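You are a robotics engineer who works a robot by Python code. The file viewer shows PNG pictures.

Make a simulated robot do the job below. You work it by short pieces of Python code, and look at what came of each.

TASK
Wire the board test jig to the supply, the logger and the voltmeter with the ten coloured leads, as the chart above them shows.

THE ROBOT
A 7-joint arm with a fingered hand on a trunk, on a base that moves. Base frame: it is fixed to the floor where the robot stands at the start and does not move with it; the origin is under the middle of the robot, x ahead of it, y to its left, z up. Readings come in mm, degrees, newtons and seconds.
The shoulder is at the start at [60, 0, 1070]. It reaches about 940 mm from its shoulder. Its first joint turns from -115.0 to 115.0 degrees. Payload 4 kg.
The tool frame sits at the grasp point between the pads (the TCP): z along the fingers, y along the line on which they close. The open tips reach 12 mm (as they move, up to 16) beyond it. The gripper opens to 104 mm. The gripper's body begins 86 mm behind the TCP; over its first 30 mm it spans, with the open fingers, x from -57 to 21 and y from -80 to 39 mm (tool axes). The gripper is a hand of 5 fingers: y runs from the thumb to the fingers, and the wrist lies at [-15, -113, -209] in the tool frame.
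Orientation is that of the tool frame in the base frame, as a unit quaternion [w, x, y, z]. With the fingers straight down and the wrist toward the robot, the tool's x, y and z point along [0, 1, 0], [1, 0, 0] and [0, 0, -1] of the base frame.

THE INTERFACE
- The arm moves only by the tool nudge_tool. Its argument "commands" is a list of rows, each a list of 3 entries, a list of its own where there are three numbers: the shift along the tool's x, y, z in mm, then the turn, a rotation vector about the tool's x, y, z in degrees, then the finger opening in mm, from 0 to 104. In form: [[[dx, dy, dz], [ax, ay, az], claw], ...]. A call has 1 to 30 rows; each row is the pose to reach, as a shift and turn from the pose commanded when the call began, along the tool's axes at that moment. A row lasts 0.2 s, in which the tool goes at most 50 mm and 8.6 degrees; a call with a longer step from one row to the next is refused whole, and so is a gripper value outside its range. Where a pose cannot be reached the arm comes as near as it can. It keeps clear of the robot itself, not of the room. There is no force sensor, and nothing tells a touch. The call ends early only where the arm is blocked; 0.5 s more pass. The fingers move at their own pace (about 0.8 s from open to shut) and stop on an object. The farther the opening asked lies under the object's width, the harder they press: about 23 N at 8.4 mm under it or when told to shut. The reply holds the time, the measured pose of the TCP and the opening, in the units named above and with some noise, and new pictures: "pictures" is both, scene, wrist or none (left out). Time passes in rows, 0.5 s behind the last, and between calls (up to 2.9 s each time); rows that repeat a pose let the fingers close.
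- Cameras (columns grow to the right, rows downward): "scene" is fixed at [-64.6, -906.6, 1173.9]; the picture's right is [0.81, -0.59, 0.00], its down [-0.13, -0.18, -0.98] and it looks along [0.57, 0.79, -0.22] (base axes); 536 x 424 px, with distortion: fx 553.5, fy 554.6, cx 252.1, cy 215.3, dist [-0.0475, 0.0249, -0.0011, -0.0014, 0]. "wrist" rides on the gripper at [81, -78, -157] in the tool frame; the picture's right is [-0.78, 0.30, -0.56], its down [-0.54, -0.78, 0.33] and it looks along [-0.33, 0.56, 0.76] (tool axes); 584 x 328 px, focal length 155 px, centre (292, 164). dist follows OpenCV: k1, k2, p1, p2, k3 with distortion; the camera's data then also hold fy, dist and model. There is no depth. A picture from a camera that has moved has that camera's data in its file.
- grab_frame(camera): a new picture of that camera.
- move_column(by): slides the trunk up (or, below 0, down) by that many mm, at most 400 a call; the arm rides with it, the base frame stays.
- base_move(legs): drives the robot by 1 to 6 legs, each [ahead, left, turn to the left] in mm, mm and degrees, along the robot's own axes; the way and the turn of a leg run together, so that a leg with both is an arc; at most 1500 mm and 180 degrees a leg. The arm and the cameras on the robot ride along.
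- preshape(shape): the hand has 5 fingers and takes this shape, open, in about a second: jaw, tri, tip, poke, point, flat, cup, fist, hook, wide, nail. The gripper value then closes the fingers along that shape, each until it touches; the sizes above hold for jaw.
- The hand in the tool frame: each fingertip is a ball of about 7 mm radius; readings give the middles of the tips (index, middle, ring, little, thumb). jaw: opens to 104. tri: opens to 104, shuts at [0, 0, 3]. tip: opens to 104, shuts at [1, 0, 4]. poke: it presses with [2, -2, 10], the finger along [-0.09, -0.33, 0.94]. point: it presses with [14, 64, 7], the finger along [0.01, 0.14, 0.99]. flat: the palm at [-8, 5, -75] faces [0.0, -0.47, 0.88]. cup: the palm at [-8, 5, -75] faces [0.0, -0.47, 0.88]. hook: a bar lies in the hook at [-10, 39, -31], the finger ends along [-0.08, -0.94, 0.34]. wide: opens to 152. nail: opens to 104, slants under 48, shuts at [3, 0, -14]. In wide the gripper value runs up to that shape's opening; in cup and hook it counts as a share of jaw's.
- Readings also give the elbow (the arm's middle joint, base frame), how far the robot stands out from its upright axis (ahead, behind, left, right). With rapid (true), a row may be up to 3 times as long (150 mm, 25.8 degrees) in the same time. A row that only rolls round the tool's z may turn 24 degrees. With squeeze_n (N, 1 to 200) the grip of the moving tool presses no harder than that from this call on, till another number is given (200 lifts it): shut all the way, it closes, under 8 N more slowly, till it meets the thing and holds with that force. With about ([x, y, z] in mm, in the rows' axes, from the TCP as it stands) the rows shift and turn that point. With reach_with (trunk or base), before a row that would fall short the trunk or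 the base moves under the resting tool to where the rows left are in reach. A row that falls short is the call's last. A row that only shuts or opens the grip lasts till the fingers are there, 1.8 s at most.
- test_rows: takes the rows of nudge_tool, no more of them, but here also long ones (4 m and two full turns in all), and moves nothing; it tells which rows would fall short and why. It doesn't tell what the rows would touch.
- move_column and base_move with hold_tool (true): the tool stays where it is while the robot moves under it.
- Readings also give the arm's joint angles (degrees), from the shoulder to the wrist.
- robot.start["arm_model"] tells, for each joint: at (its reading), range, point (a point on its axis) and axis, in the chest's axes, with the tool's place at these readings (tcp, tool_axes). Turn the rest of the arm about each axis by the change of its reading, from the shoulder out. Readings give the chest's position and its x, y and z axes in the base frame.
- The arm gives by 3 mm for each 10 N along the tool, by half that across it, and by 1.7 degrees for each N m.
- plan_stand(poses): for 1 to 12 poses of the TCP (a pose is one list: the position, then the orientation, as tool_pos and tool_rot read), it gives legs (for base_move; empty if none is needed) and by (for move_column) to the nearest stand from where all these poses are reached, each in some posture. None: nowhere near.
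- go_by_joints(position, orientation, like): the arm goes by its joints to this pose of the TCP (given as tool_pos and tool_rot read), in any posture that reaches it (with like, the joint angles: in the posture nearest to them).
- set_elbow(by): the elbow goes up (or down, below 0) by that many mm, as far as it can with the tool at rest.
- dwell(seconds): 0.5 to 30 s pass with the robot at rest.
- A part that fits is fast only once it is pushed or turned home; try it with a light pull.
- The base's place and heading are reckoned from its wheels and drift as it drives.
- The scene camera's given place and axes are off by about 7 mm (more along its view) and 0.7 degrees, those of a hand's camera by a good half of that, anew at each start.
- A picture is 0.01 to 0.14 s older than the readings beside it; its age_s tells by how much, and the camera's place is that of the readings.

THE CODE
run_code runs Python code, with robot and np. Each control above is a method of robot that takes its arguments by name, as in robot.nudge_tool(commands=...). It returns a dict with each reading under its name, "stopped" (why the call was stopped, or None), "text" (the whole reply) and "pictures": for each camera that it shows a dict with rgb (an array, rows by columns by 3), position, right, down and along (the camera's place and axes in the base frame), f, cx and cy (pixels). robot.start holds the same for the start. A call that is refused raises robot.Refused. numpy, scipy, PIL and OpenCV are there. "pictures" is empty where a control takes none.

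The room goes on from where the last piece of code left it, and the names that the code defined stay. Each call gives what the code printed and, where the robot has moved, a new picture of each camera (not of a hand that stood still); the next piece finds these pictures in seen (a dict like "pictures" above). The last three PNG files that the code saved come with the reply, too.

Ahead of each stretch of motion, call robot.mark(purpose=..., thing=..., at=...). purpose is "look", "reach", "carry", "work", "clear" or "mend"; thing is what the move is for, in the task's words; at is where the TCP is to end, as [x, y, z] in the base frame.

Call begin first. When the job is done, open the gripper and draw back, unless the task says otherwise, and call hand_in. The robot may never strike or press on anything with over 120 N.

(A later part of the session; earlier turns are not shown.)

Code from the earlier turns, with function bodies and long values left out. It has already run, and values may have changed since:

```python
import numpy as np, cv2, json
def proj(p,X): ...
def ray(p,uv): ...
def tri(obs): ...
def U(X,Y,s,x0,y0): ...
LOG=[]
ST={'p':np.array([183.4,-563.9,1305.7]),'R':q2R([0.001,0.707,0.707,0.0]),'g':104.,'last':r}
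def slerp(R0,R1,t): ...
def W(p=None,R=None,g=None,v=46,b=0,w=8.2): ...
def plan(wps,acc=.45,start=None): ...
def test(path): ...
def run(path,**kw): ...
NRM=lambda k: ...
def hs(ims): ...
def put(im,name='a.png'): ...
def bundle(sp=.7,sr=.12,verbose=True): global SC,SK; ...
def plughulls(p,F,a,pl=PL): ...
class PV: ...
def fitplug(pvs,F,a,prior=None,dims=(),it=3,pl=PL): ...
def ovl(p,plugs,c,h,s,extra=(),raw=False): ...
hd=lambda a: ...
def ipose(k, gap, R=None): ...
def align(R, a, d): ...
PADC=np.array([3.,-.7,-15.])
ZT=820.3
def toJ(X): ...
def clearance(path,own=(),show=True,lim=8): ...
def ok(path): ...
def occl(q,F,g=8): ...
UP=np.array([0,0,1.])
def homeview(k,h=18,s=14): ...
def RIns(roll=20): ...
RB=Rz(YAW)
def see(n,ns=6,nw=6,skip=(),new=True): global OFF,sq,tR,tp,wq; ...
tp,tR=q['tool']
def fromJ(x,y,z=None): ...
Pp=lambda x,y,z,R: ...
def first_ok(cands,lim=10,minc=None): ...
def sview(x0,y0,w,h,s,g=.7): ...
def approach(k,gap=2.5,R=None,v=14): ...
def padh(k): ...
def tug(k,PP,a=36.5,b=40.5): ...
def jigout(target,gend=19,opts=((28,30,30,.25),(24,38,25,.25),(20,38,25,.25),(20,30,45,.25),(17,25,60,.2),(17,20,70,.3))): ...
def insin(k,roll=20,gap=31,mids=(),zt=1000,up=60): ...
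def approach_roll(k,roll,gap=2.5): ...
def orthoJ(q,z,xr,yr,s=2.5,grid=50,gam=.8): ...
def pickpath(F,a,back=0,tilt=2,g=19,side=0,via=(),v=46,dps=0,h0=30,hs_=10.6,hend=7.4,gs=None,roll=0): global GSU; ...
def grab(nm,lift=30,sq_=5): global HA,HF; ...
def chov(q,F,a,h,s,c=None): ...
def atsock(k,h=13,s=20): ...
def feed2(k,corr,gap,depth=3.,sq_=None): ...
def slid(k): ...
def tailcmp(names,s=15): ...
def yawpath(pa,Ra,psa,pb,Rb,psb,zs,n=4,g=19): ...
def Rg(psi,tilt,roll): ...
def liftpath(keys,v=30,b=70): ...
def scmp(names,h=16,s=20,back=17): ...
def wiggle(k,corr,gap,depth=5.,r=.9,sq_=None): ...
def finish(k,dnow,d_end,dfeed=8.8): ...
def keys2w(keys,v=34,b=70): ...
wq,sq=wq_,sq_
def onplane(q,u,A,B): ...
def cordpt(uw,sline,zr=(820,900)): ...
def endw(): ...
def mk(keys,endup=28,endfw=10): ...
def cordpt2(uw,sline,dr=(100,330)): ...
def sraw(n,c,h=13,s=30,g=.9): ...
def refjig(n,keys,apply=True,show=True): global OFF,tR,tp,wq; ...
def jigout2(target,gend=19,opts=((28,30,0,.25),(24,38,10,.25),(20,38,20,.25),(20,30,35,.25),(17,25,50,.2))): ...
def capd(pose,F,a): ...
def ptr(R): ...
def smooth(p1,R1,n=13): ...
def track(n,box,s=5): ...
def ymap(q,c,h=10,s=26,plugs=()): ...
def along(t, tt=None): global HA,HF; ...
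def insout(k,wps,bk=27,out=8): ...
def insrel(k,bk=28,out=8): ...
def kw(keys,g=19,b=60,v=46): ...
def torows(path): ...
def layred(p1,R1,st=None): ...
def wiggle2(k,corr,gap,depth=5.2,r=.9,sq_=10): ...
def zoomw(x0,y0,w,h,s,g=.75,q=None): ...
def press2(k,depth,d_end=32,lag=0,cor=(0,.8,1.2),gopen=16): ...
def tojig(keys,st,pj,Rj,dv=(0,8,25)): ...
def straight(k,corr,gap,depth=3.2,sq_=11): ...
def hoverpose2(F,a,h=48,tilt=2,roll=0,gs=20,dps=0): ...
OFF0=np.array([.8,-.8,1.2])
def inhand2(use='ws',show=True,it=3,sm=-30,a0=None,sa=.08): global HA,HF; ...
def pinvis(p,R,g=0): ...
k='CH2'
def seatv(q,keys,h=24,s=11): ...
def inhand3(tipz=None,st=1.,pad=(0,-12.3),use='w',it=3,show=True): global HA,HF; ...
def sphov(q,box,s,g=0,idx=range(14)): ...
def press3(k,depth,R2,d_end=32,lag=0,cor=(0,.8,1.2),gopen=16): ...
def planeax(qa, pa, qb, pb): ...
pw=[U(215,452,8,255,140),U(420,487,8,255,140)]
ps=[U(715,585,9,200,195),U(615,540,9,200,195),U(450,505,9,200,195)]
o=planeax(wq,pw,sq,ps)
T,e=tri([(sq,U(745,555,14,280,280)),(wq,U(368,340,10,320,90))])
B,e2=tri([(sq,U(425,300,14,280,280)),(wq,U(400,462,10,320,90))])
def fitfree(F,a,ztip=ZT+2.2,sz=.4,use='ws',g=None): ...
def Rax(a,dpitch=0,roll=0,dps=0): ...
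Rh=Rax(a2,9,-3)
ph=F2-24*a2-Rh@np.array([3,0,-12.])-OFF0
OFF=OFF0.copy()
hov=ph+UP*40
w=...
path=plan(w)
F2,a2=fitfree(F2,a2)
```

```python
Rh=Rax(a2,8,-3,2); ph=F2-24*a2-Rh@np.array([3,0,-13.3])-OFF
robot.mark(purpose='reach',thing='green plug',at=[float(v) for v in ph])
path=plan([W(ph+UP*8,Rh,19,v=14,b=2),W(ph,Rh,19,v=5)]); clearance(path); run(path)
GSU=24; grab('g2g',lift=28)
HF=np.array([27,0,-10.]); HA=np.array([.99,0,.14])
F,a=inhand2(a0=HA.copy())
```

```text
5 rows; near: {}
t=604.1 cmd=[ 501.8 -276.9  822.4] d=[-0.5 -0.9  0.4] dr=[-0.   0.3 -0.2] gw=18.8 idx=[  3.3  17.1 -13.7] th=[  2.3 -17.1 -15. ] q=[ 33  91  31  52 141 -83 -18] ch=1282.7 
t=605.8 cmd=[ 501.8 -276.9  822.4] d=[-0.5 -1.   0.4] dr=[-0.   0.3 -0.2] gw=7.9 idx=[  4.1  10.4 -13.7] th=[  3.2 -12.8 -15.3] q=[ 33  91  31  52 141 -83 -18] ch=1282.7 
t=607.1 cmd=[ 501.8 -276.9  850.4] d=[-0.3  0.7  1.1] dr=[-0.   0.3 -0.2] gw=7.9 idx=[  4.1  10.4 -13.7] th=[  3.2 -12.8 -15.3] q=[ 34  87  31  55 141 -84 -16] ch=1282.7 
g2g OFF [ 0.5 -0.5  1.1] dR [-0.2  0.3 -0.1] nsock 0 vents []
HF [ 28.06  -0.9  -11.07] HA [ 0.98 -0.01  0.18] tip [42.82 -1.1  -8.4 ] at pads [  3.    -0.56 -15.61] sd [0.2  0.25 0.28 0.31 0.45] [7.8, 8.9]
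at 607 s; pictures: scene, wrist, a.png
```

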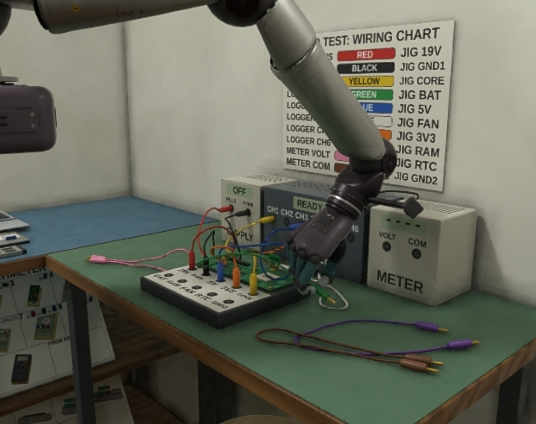

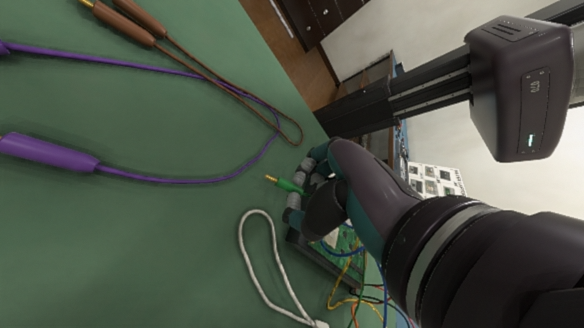

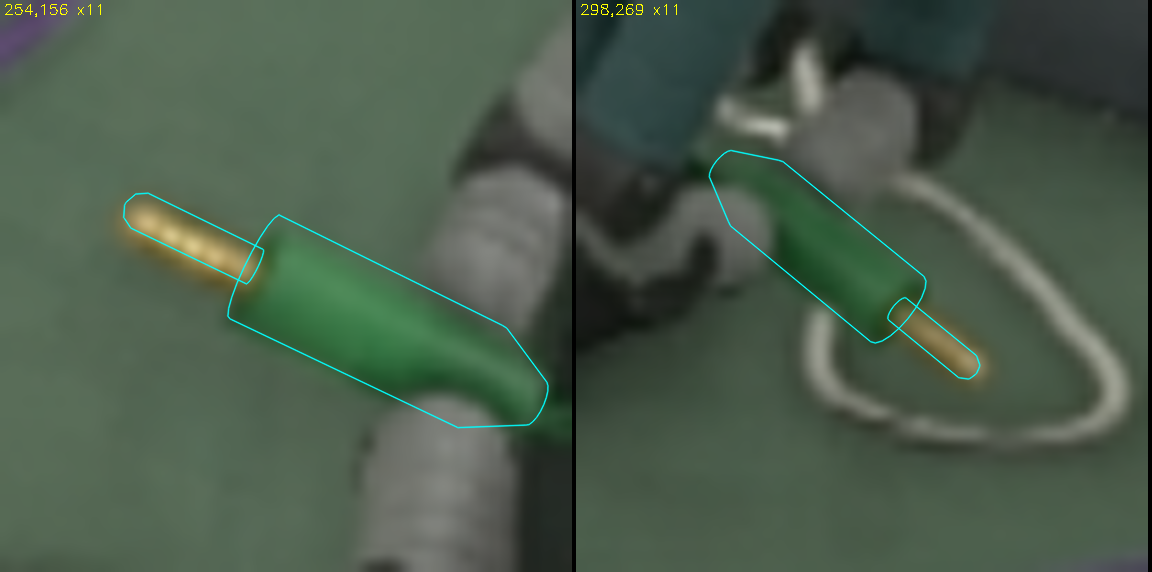

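```python
keys=[((55,-145,935),(-68,-4,-3)),((15,-30,1065),(-30,16,0)),((30,50,1190),(10,36,0)),((145,68,1400),(25,45,0))]
path=plan(liftpath(keys,v=34)); print(test(path)); clearance(path,lim=15)
R5=Rg(45,45,0); p5=Pp(95,330,1400,R5); p6=Pp(95,330,1280,R5)
print(test([path[-1],(p5,R5,0.),(p6,R5,0.)]))
```

```text
every row is in reach
fingertips at the last pose, as now bent (base frame): [[575.0, -49.0, 1400.0], [534.0, -54.0, 1421.0], [518.0, -59.0, 1415.0], [506.0, -64.0, 1411.0], [564.0, -29.0, 1400.0]]
22 rows; near: {}
every row is in reach
fingertips at the last pose, as now bent (base frame): [[502.0, 209.0, 1280.0], [465.0, 190.0, 1302.0], [452.0, 180.0, 1296.0], [442.0, 172.0, 1291.0], [485.0, 225.0, 1281.0]]
at 607 s; pictures: scene, wrist
```

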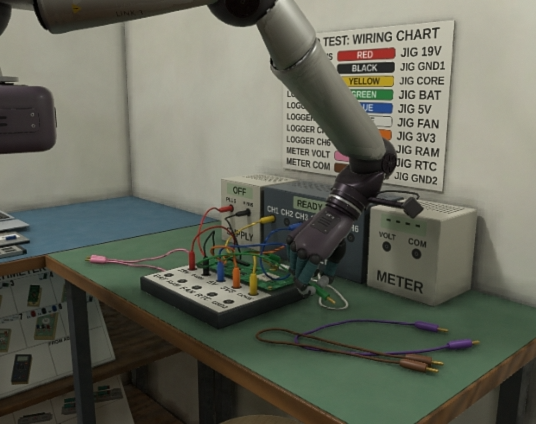

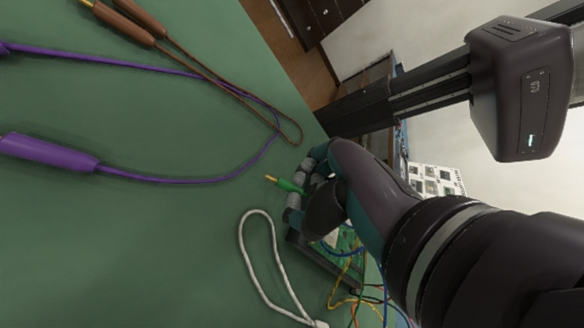

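```python
keys=[((55,-145,935),(-68,-4,-3)),((15,-30,1065),(-30,16,0)),((45,55,1215),(12,37,0))]
path=plan(liftpath(keys,v=34))
robot.mark(purpose='carry',thing='green lead, lifted out of the gap',at=[float(v) for v in path[-1][0]])
run(path,squeeze_n=9)
see('g2l',4,4)
put(sview(170,60,180,250,4),'a.png')
```

```text
t=611.6 cmd=[ 473.8  -61.2 1200.2] d=[ 3.6 -0.2  1.5] dr=[-0.1  0.1 -0.2] gw=7.0 idx=[  4.1  10.4 -13.7] th=[  3.6 -12.1 -16.7] q=[ 16  13  45 130  98 -54  -1] ch=1282.6 
g2l OFF [ 3.2 -0.5  1.8] dR [ 0.  -0.  -0.1] nsock 3 vents [(0, 800, -101, 8.4), (1, 481, -35, 3.0)]
at 612 s; pictures: scene, wrist, a.png
```

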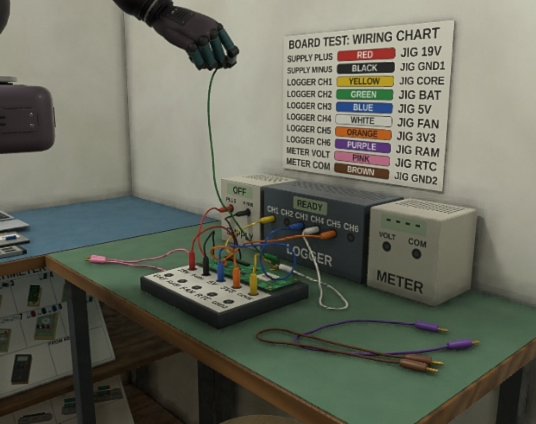

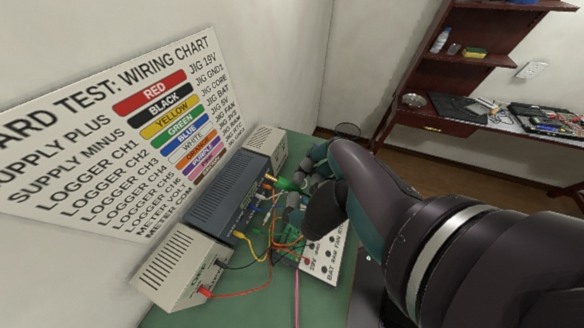

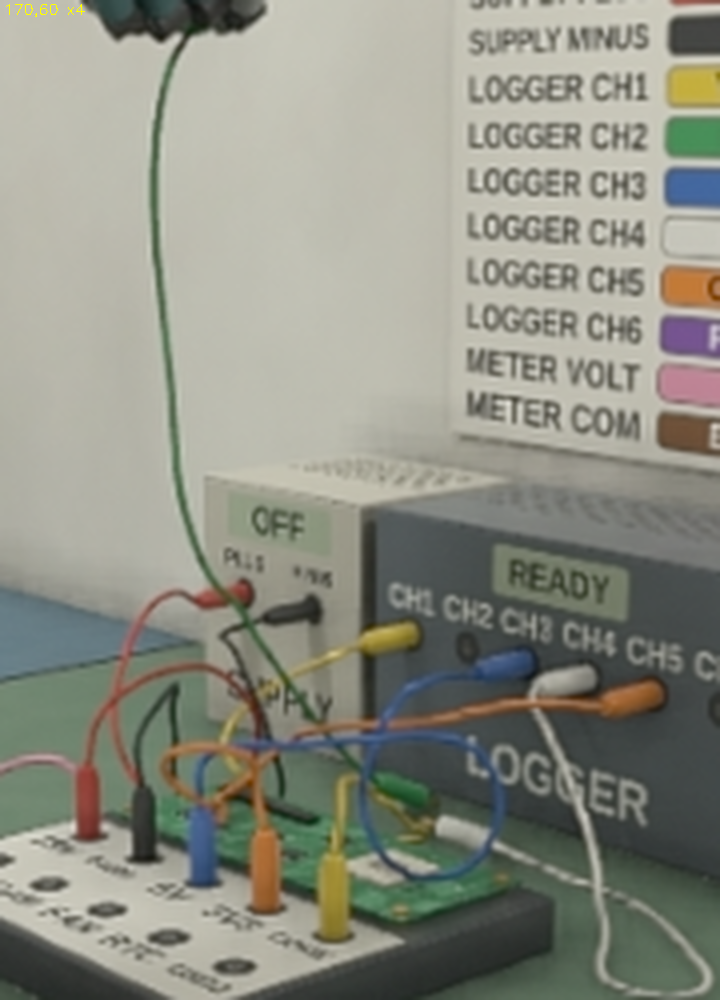

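```python
keys=[((120,64,1290),(20,42,0)),((160,68,1410),(25,45,0))]
path=plan(liftpath(keys,v=26)); ok(path)
robot.mark(purpose='carry',thing='green lead, lifted out of the gap',at=[float(v) for v in path[-1][0]])
run(path)
see('g2m',3,3)
put(sview(190,100,140,200,5),'a.png')
```

```text
t=614.4 cmd=[ 585.5  -34.4 1395.4] d=[ 4.3 -1.1  0.5] dr=[ 0.   0.2 -0.1] gw=7.0 idx=[  4.1  10.4 -13.7] th=[  3.6 -12.1 -16.7] q=[ 26   3  44 104 122 -41 -47] ch=1282.6 
g2m OFF [ 3.6 -1.1  0.6] dR [ 0.   0.1 -0. ] nsock 3 vents []
at 615 s; pictures: scene, wrist, a.png
```

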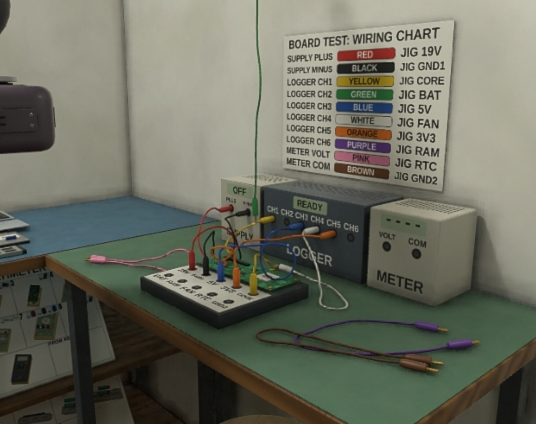

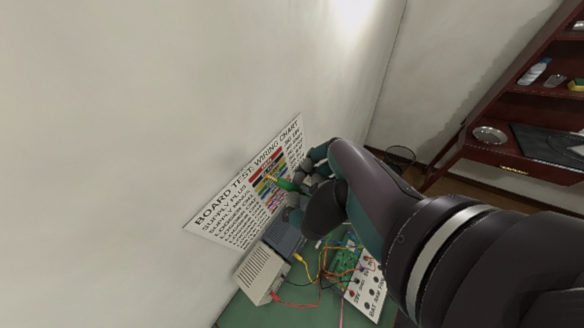

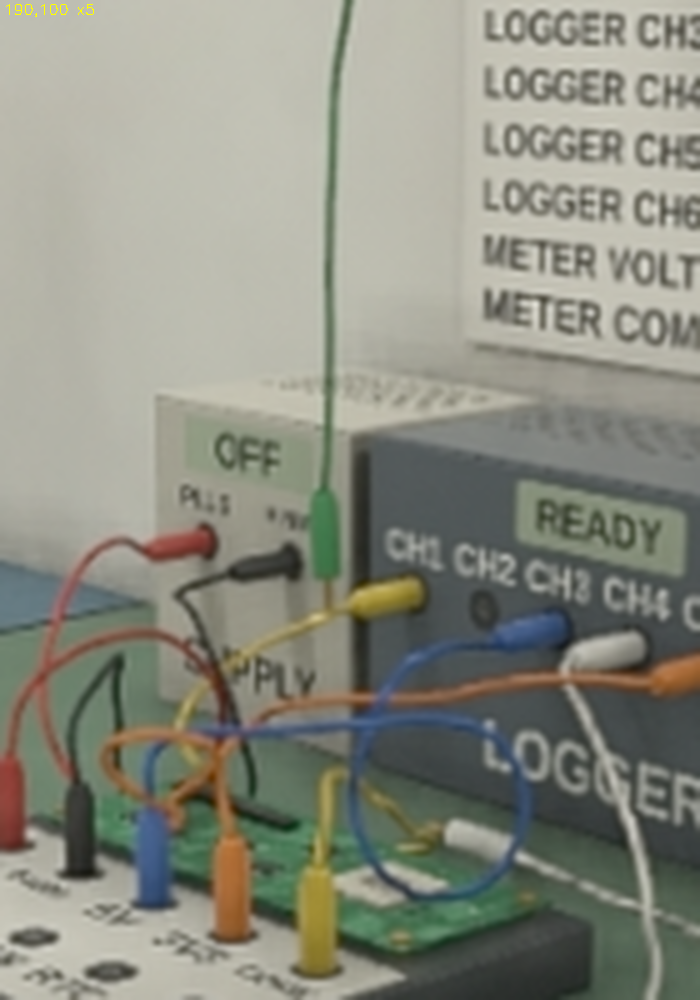

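```python
OFF=OFF0.copy(); k='CH2'
R5=Rg(40,45,0); p5=Pp(100,325,1385,R5)
part1=smooth(p5,R5,13); st=dict(p=p5,R=R5,g=0.)
Ri=align(RIns(18),HA,-NRM(k)); pi=ipose(k,30,Ri)-OFF0
Rm=slerp(R5,Ri,.5)
w=[W(Pp(100,325,1275,R5),R5,0,v=26,b=30),W(Pp(125,170,1085,Rm),Rm,0,v=36,b=80),W(pi+UP*45+NRM(k)*6,slerp(R5,Ri,.97),0,v=30,b=30),W(pi,Ri,0,v=14)]
part2=plan(w,start=st); path=part1+part2
R10=align(RIns(-9),HA,-NRM(k)); ok(path+[(ipose(k,-12,R10)-OFF0,R10,0.)]); clearance(path,lim=15)
robot.mark(purpose='carry',thing='green plug to CH2, laying its twin on the bench',at=[float(v) for v in pi])
run(path)
see('g2i',10,7)
F,a=inhand3(None,3.,pad=(-.5,-15.3))
put(hs([sview(80,170,250,150,4),zoomw(200,110,170,170,4)]),'b.png')
put(hs([ymap(wq,F+8*a,10,20,[(F,a)]),ymap(sq,F+10*a,8,25,[(F,a)])]),'c.png')
```

```text
35 rows; near: {}
t=618.9 cmd=[ 502.5  212.2 1261.1] d=[ 3.7 -0.6  0.8] dr=[-0.2  0.2 -0.1] gw=6.6 idx=[  3.9   8.5 -14. ] th=[  4.4 -12.9 -14.6] q=[ -9  27  51 109  91 -64  -8] ch=1284.9 
t=623.0 cmd=[573.8 -48.1 888.9] d=[1.8 0.3 0.3] dr=[-0.3  0.2 -0.1] gw=6.6 idx=[  3.9   8.5 -14. ] th=[  2.6 -13.8 -14.7] q=[-10  80  24  77  94 -80 -12] ch=1285.5 
g2i OFF [1.8 0.3 1.2] dR [-0.2  0.1  0.2] nsock 0 vents [(0, 800, -1445, 1.5), (1, 800, -30, 2.0)]
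HF [ 28.44  -1.71 -10.92] HA [ 0.99 -0.03  0.16] tip [43.24 -2.16 -8.53] at pads [  3.    -0.95 -15.04] sd [0.4  0.94 0.92 0.87 0.9 ] [8.0]
at 623 s; pictures: scene, wrist, a.png, b.png, c.png
```

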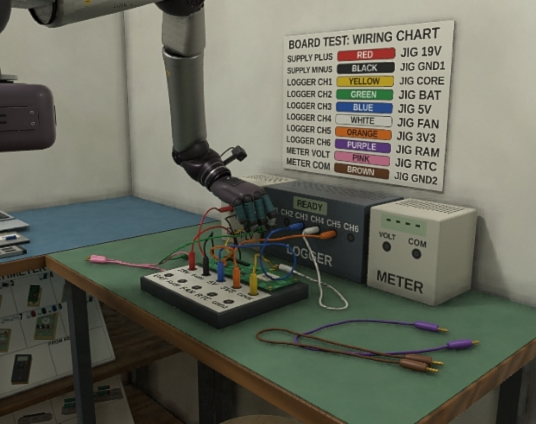

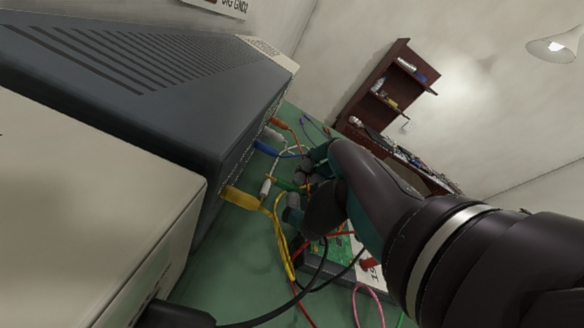

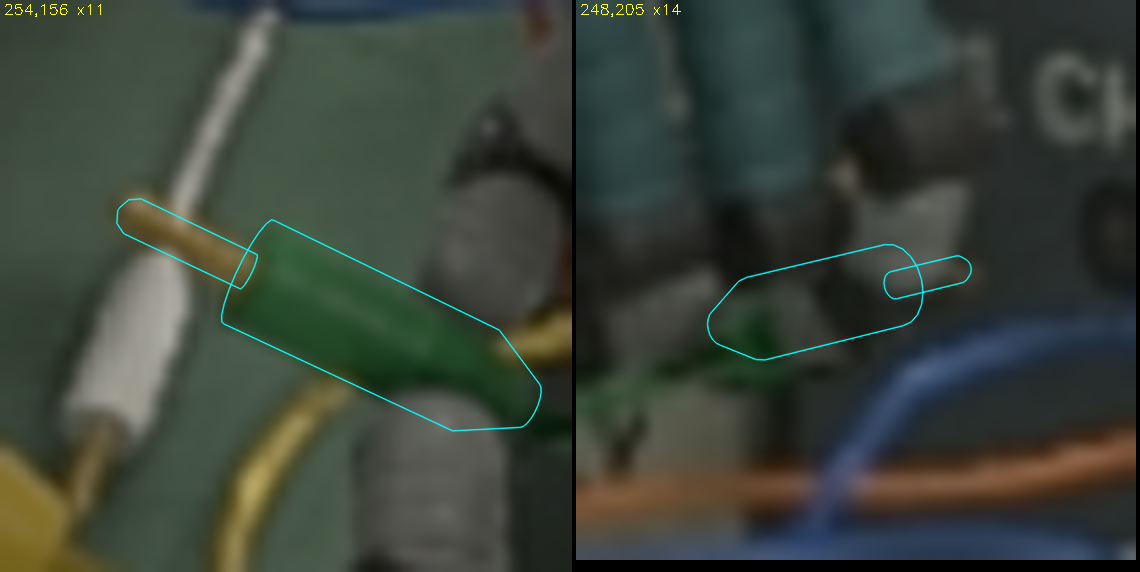

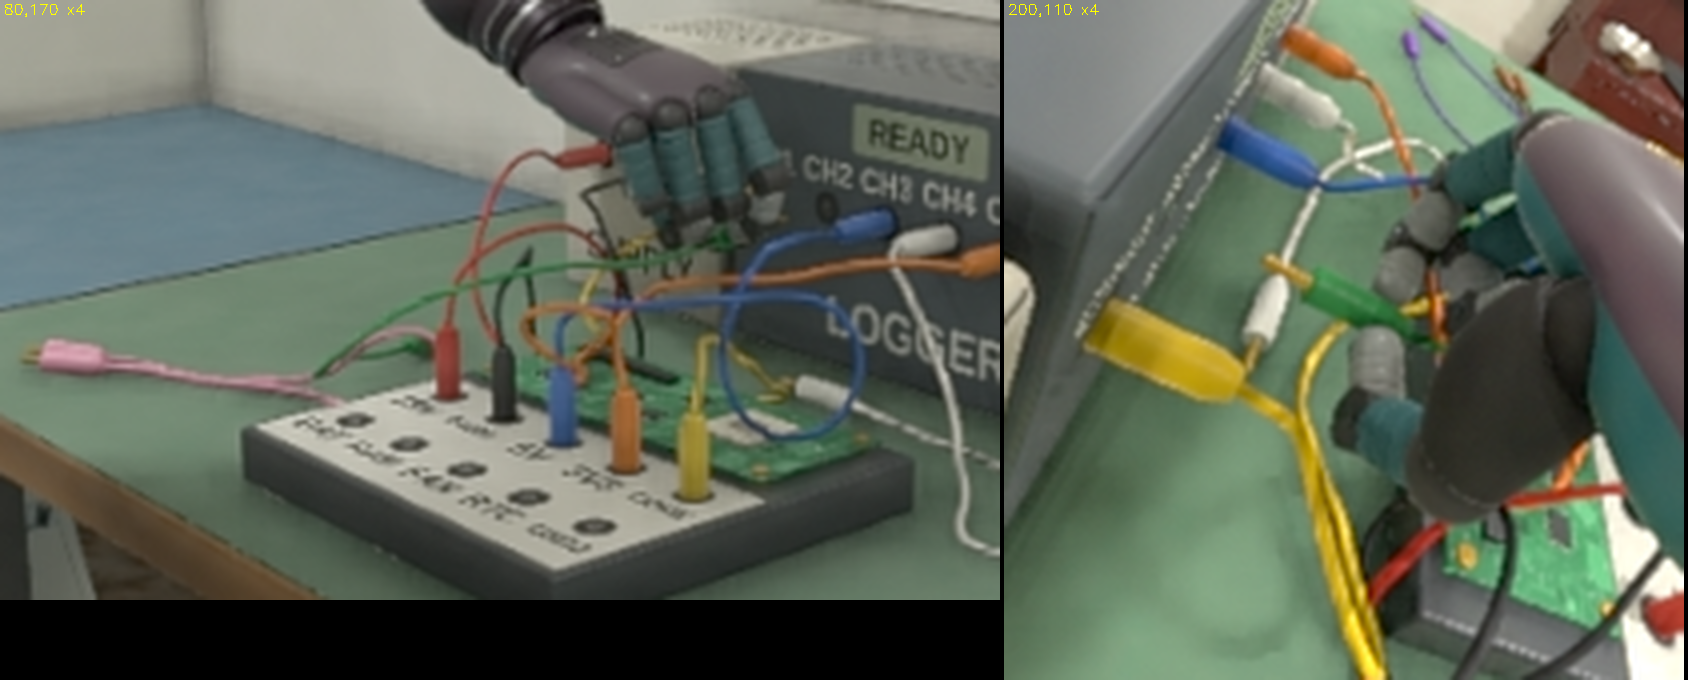

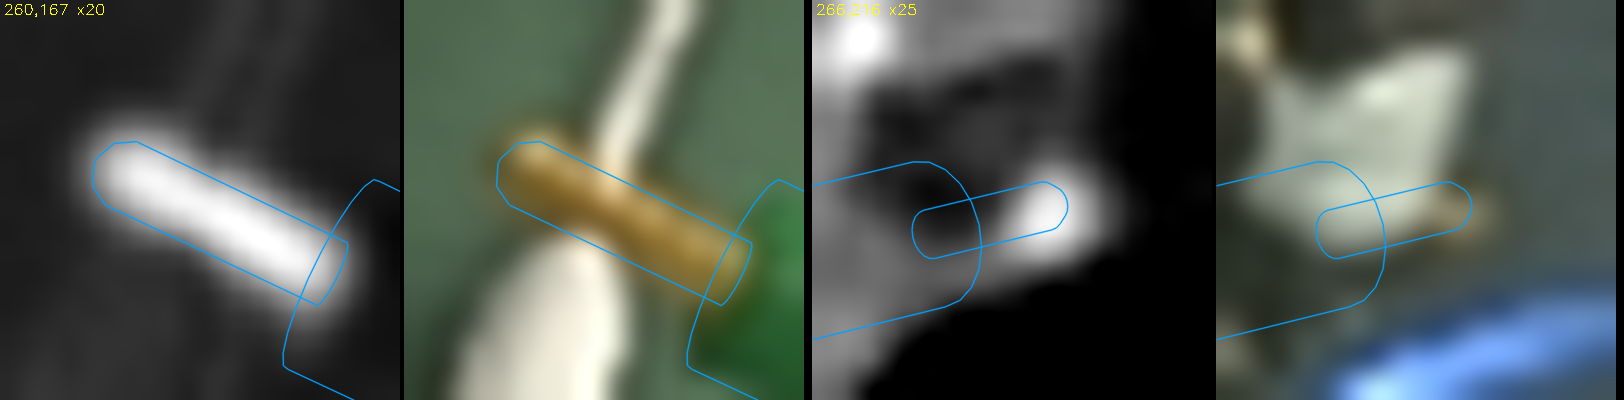

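```python
def gmap(q,c,h,s,plugs=(),ch='g'):
    uv=proj(q,c)[0]; x0,y0=int(uv[0]-h),int(uv[1]-h*.7); I=q['rgbf'][y0:y0+int(1.4*h),x0:x0+2*h]
    J=cv2.resize((np.clip(I/np.percentile(I,90),0,1)**.7*255).astype(np.uint8),None,fx=s,fy=s,interpolation=cv2.INTER_LANCZOS4); K=J.copy()
    for F,a in plugs:
        for Hh in plughulls(q,F,a): cv2.polylines(K,[((Hh-[x0,y0])*s*16-8).astype(np.int32)],True,(255,0,0),1,cv2.LINE_AA,4)
        P=proj(q,np.array([F+15*a,F-70*a])); cv2.line(K,tuple(((P[0]-[x0,y0])*s).astype(int).tolist()),tuple(((P[1]-[x0,y0])*s).astype(int).tolist()),(255,255,0),1)
    return hs([J,K])
put(gmap(sq,F-25*a,20,20,[(F,a)]),'a.png')
put(gmap(wq,F-20*a,30,13,[(F,a)]),'b.png')
put(seatv(wq,['CH1','CH3']),'c.png')
```

```text
at 623 s; pictures: a.png, b.png, c.png
```

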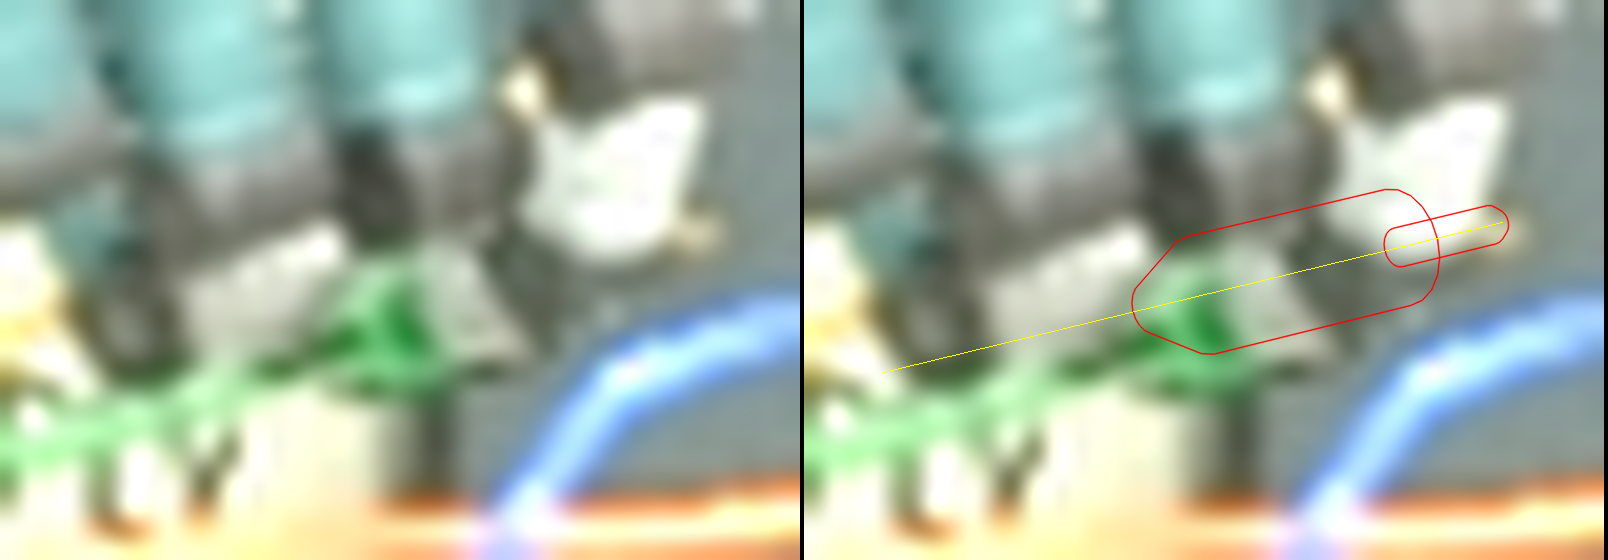

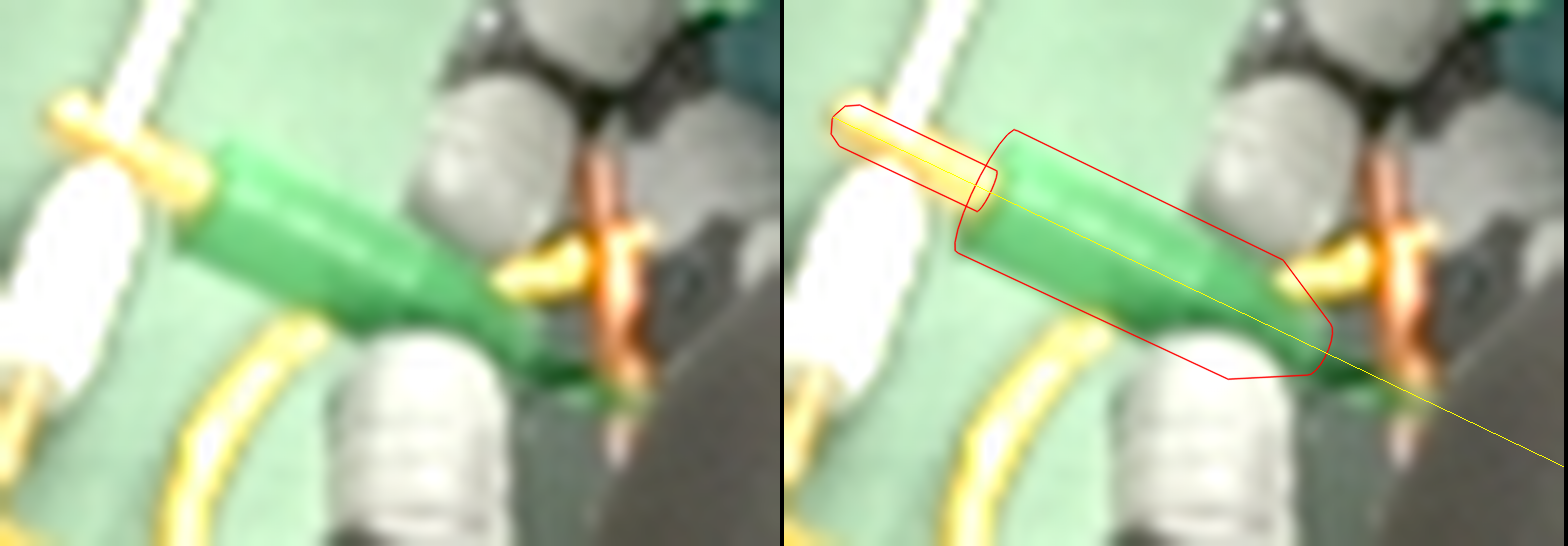

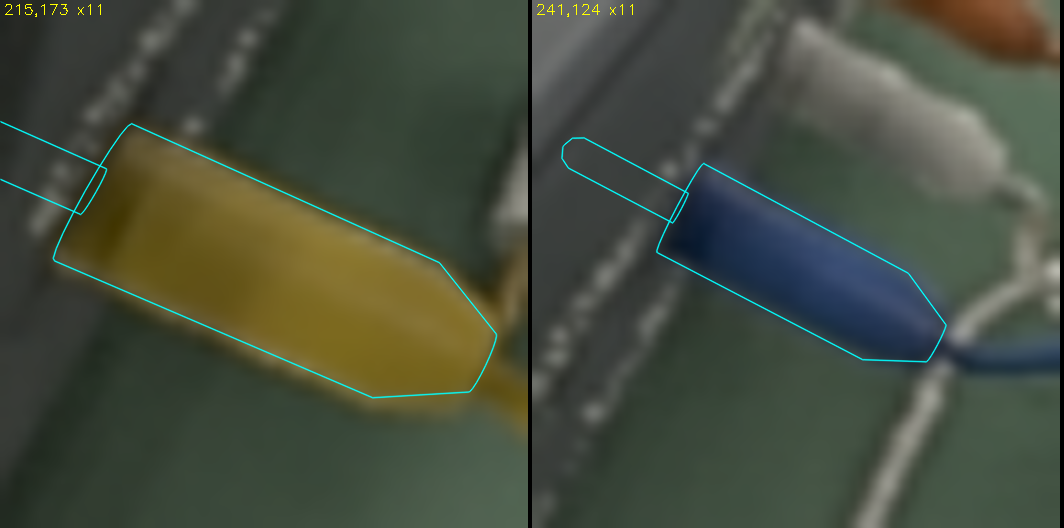

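```python
Pd=np.array([3,-.4,-12.6]); T=np.array([43.2,-1.95,-8.05]); HA=(T-Pd)/np.linalg.norm(T-Pd); HF=T-15*HA; print(HF,HA)
OFF=np.array([1.6,-.6,1.3])
path=approach_roll(k,-9,2.5)
robot.mark(purpose='carry',thing='green plug to CH2',at=[float(v) for v in path[-1][0]])
run(path)
see('g2a',6,7); atsock(k)
put(hs([seatv(wq,['CH1','CH3'],22,10),zoomw(250,130,90,100,5)]),'b.png')
put(tailcmp(['g2i','g2a']),'c.png')
```

```text
[28.31 -1.38 -9.74] [ 0.99 -0.04  0.11]
8 rows; near: {'CH3': (3.1, 7, (7, 37, -28)), 'CH1': (4.9, 7, (1, -30, -13))}
t=625.0 cmd=[598.2 -38.6 891. ] d=[ 1.4 -0.3  0.1] dr=[ 0.2  0.3 -0.2] gw=6.6 idx=[  3.9   8.5 -14. ] th=[  2.6 -13.8 -14.7] q=[  6  76  34  79 100 -62 -26] ch=1285.7 
g2a OFF [ 1.6 -0.1  0.8] dR [ 0.3  0.3 -0.2] nsock 0 vents [(0, 800, -106, 5.3), (1, 800, -26, 4.2)]
tip-mouth [-2.39  0.34 -0.76]
mouth px [332. 260.] tip px [313. 270.]
at 625 s; pictures: scene, wrist, a.png, b.png, c.png
```

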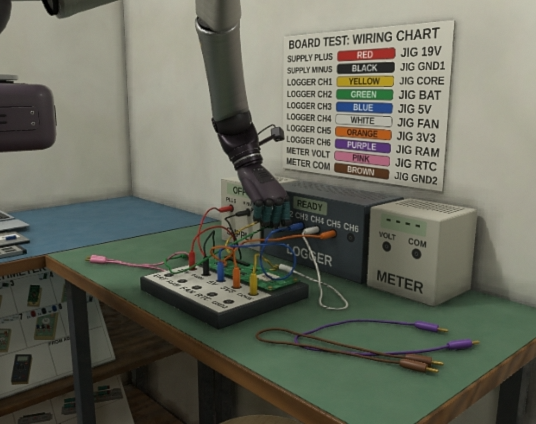

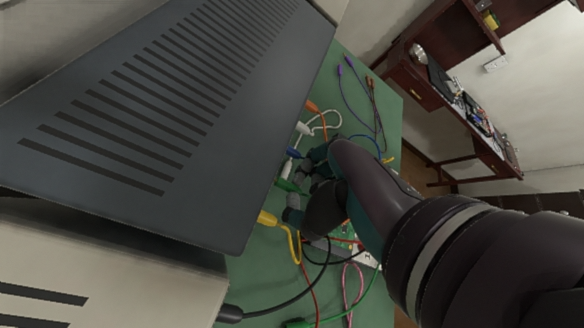

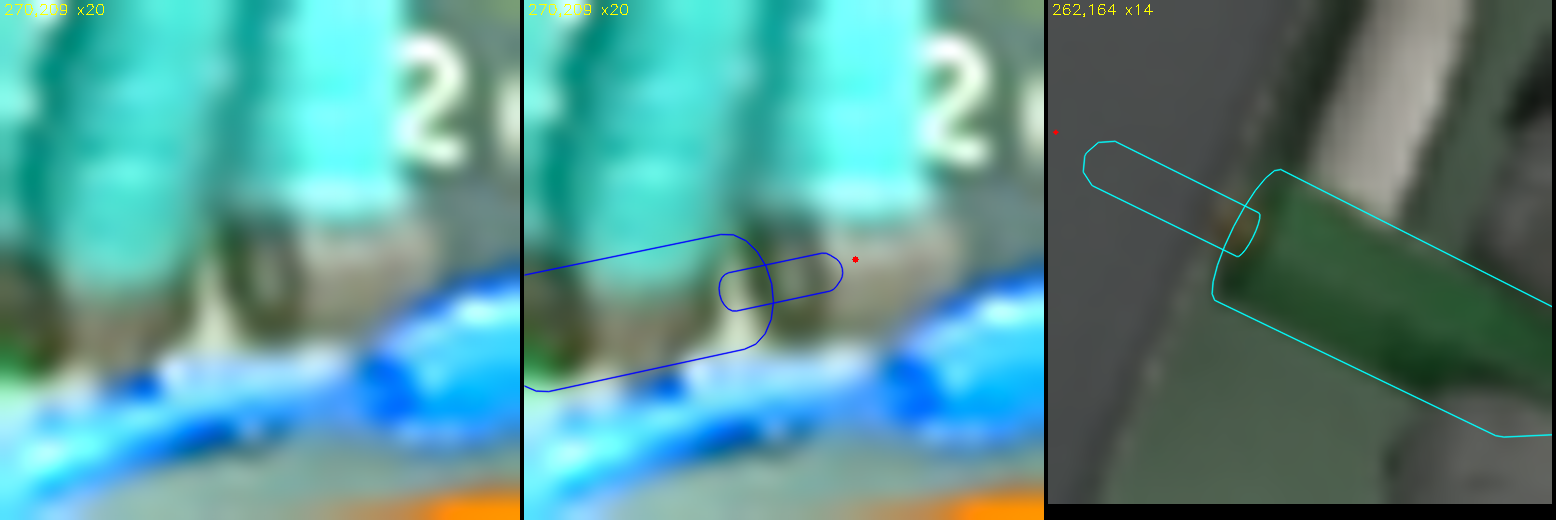

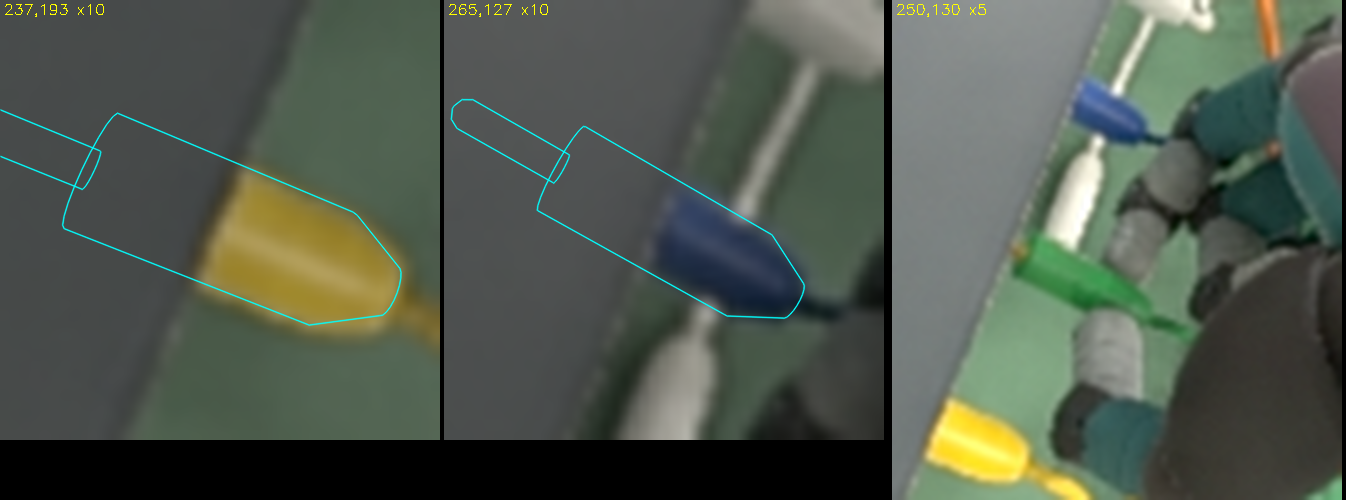

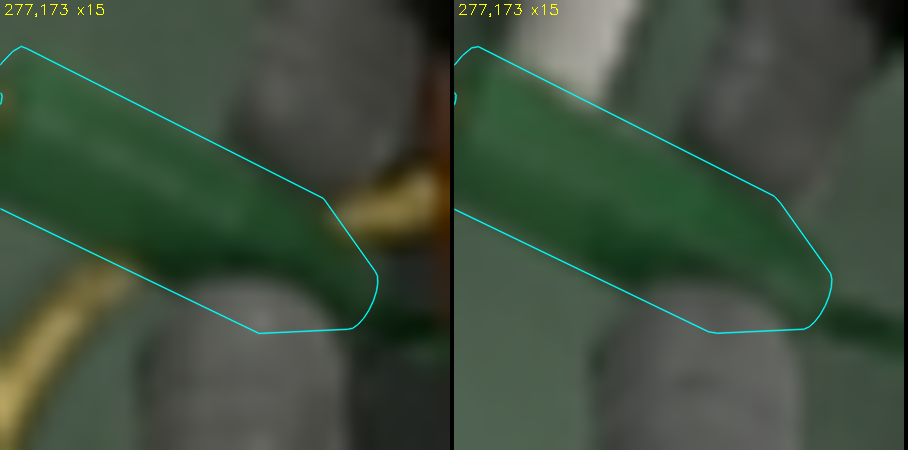

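```python
straight(k,(0,0,.7),2.4,4.2,sq_=13)
see('g2j',4,7); print('tip-mouth',(RB.T@(tp+tR@(HF+15*HA)-SK[k]-.7*NRM(k))).round(2))
put(tailcmp(['g2a','g2j']),'b.png')
put(zoomw(250,130,90,100,7),'c.png')
```

```text
t=626.3 cmd=[604.8 -37.9 891.7] d=[ 1.6 -0.9 -0.9] dr=[ 0.2  0.2 -0.2] gw=5.4 idx=[  4.    9.2 -13. ] th=[  2.9 -12.  -14.9] q=[  6  76  34  77 101 -62 -28] ch=1285.7 
g2j OFF [ 1.  -0.4  1. ] dR [ 0.3  0.4 -0.1] nsock 0 vents [(0, 800, -110, 5.3), (1, 800, -26, 4.5)]
tip-mouth [3.6  0.11 0.2 ]
at 626 s; pictures: scene, wrist, b.png, c.png
```

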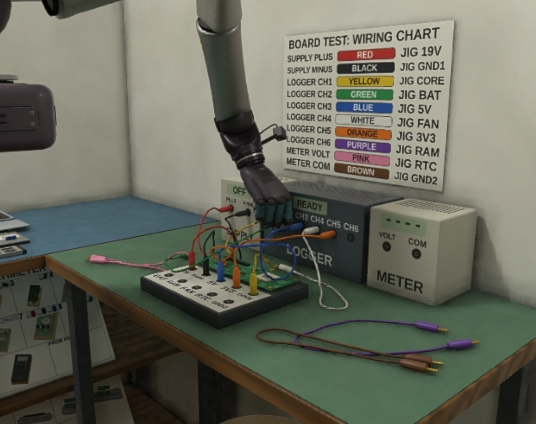

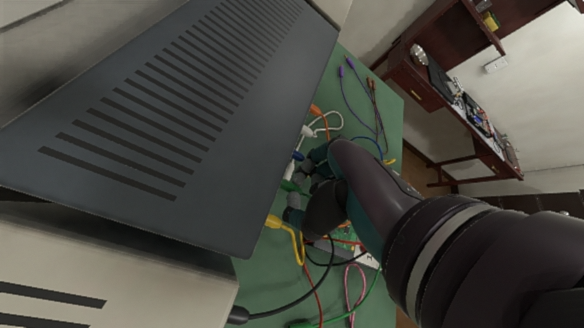

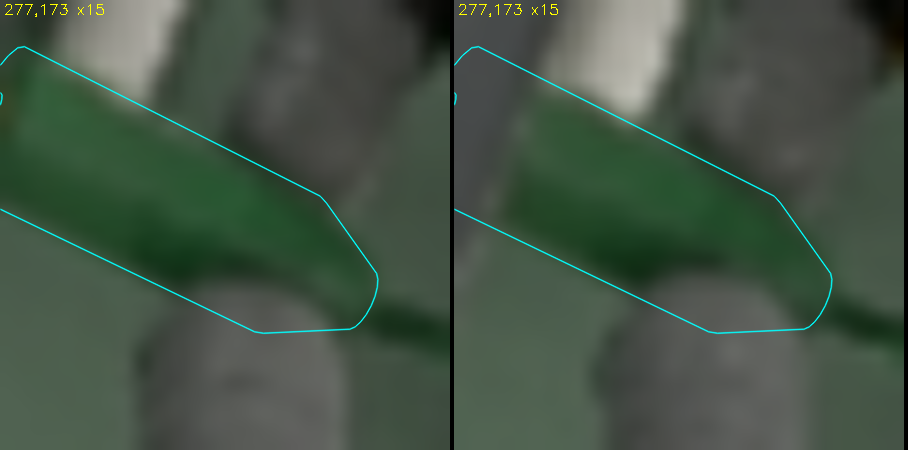

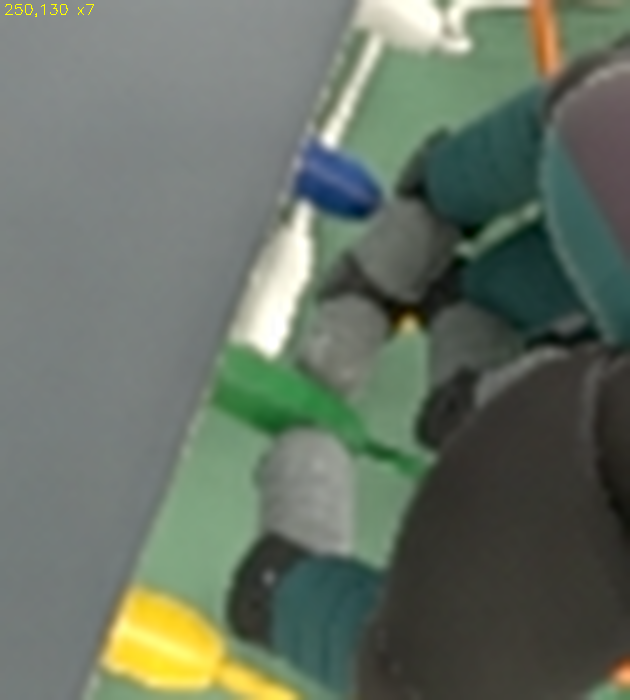

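```python
R0=ST['R']; tip0=ST['p']+R0@(HF+15*HA)
def fpose(roll,adv):
    R=align(RIns(roll),HA,-NRM(k)); return (tip0-NRM(k)*adv-R@(HF+15*HA),R,0.)
for roll in (-9,-7,-5,-3): 
    w=clearance([fpose(roll,5.5)],show=False); print(roll,{n:(v[0],v[2]) for n,v in w.items() if v[0]<6})
run([fpose(-8,2.2),fpose(-6.5,4.4),fpose(-5.5,6.3),fpose(-5.5,6.3)])
see('g2k',4,7); print('tip-mouth',(RB.T@(tp+tR@(HF+15*HA)-SK[k]-.7*NRM(k))).round(2))
put(tailcmp(['g2j','g2k']),'b.png')
put(zoomw(250,130,90,100,7),'c.png')
```

```text
-9 {'CH3': (-3.3, (7, 37, -28)), 'CH1': (-1.6, (1, -30, -13))}
-7 {'CH3': (-1.9, (7, 37, -28)), 'CH1': (-2.1, (1, -30, -13))}
-5 {'CH3': (-0.5, (7, 37, -28)), 'CH1': (-2.6, (1, -30, -13))}
-3 {'CH3': (0.9, (7, 37, -28)), 'CH1': (-2.9, (1, -30, -13))}
t=627.2 cmd=[611.2 -38.1 891.6] d=[-0.5 -0.8  0.2] dr=[ 0.1  0.3 -0.4] gw=5.4 idx=[  4.    9.2 -13. ] th=[  2.9 -12.  -14.9] q=[  4  77  33  75 100 -65 -27] ch=1285.7 
g2k OFF [-0.3 -0.   1.1] dR [ 0.2  0.2 -0.3] nsock 0 vents [(0, 800, -97, 6.2), (1, 800, -26, 4.3)]
tip-mouth [8.61 0.47 0.35]
at 627 s; pictures: scene, wrist, b.png, c.png
```

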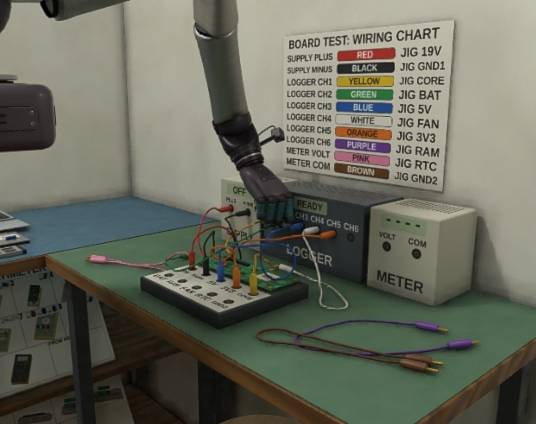

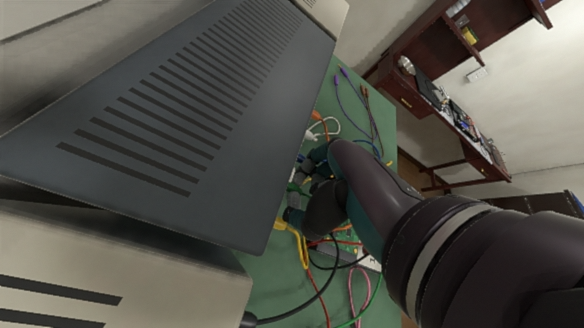

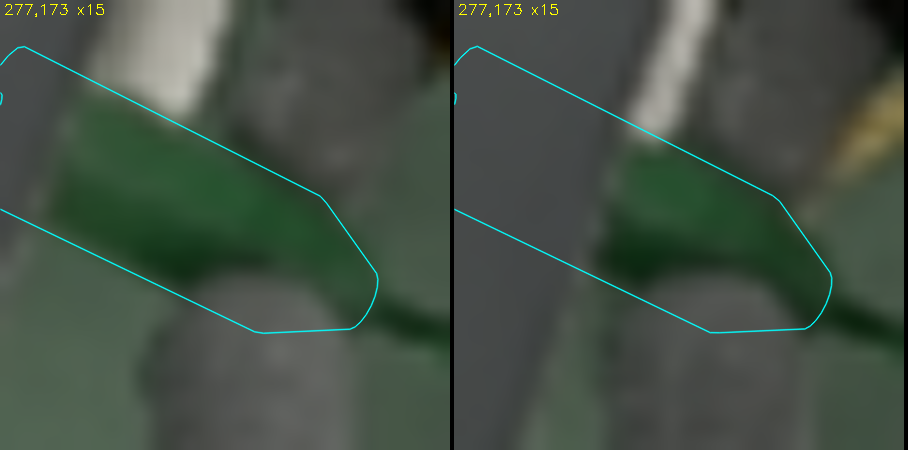

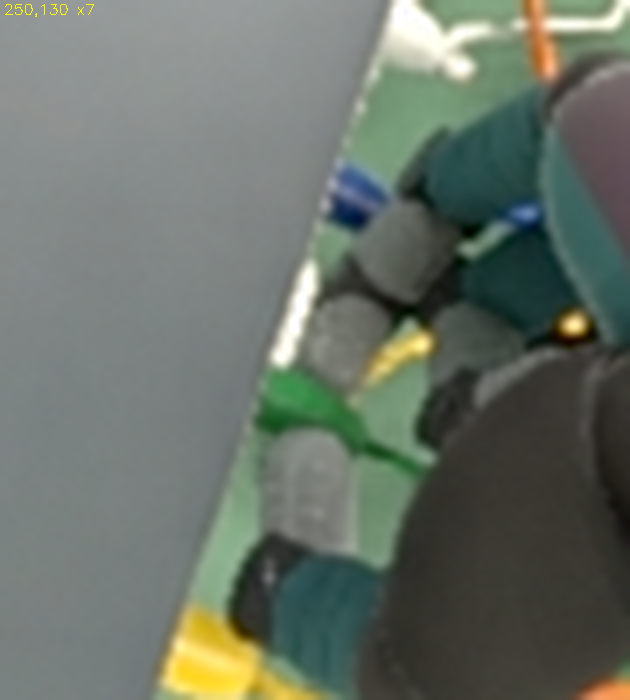

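```python
def press4(k,depth,d_end=32,lag=0,cor=(0,.8,1.2),gopen=16,up=4.5,R2=None):
    n=NRM(k); R=ST['R']; R2=R if R2 is None else R2; p0=ST['p']+n*lag; Fh=15-depth; cor=RB@np.array(cor,float)
    P=lambda d:p0+R@HF-R2@PADC+n*(d-Fh)+cor*np.clip((42-d)/8,0,1)
    d0=Fh+41.5; u=-R[:,2]-n*(-R[:,2]@n); u/=np.linalg.norm(u)
    rows=[(p0,R,gopen),(p0+u*up+n*1.5,R,gopen),(p0+u*up*.7+n*9,slerp(R,R2,.5),gopen),(P(d0),R2,gopen),(P(d0),R2,0.)]
    n_=int(np.ceil((d0-d_end)/3.2))
    rows+=[(P(d),R2,0.) for d in np.linspace(d0,d_end,n_+1)[1:]]
    robot.mark(purpose='work',thing='plug into %s, press home'%k,at=[float(v) for v in P(37)])
    run(rows,squeeze_n=20); print('padh',padh(k), np.round(toJ(LOG[-1]['p']+LOG[-1]['R']@PADC)-toJ(SK[k]),1)); return P
PP=press4(k,8.6,32,lag=1.7,cor=(0,.4,.8))
see('g2p',6,7)
put(hs([homeview(k),zoomw(250,130,90,100,6)]),'a.png')
```

```text
t=630.7 cmd=[609.6 -37.9 890. ] d=[-3.2 -1.2 -0.5] dr=[ 0.1  0.3 -0.4] gw=0.0 idx=[  3.4   4.5 -13.5] th=[  1.1  -7.3 -14.6] q=[  4  77  33  76 100 -65 -26] ch=1285.4 
padh 36.6 [-37.3   0.3  -0.3]
g2p OFF [-3.5 -0.7  0.9] dR [ 0.   0.4 -0.3] nsock 0 vents [(0, 800, -100, 6.8), (1, 800, -26, 4.1)]
at 631 s; pictures: scene, wrist, a.png
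```

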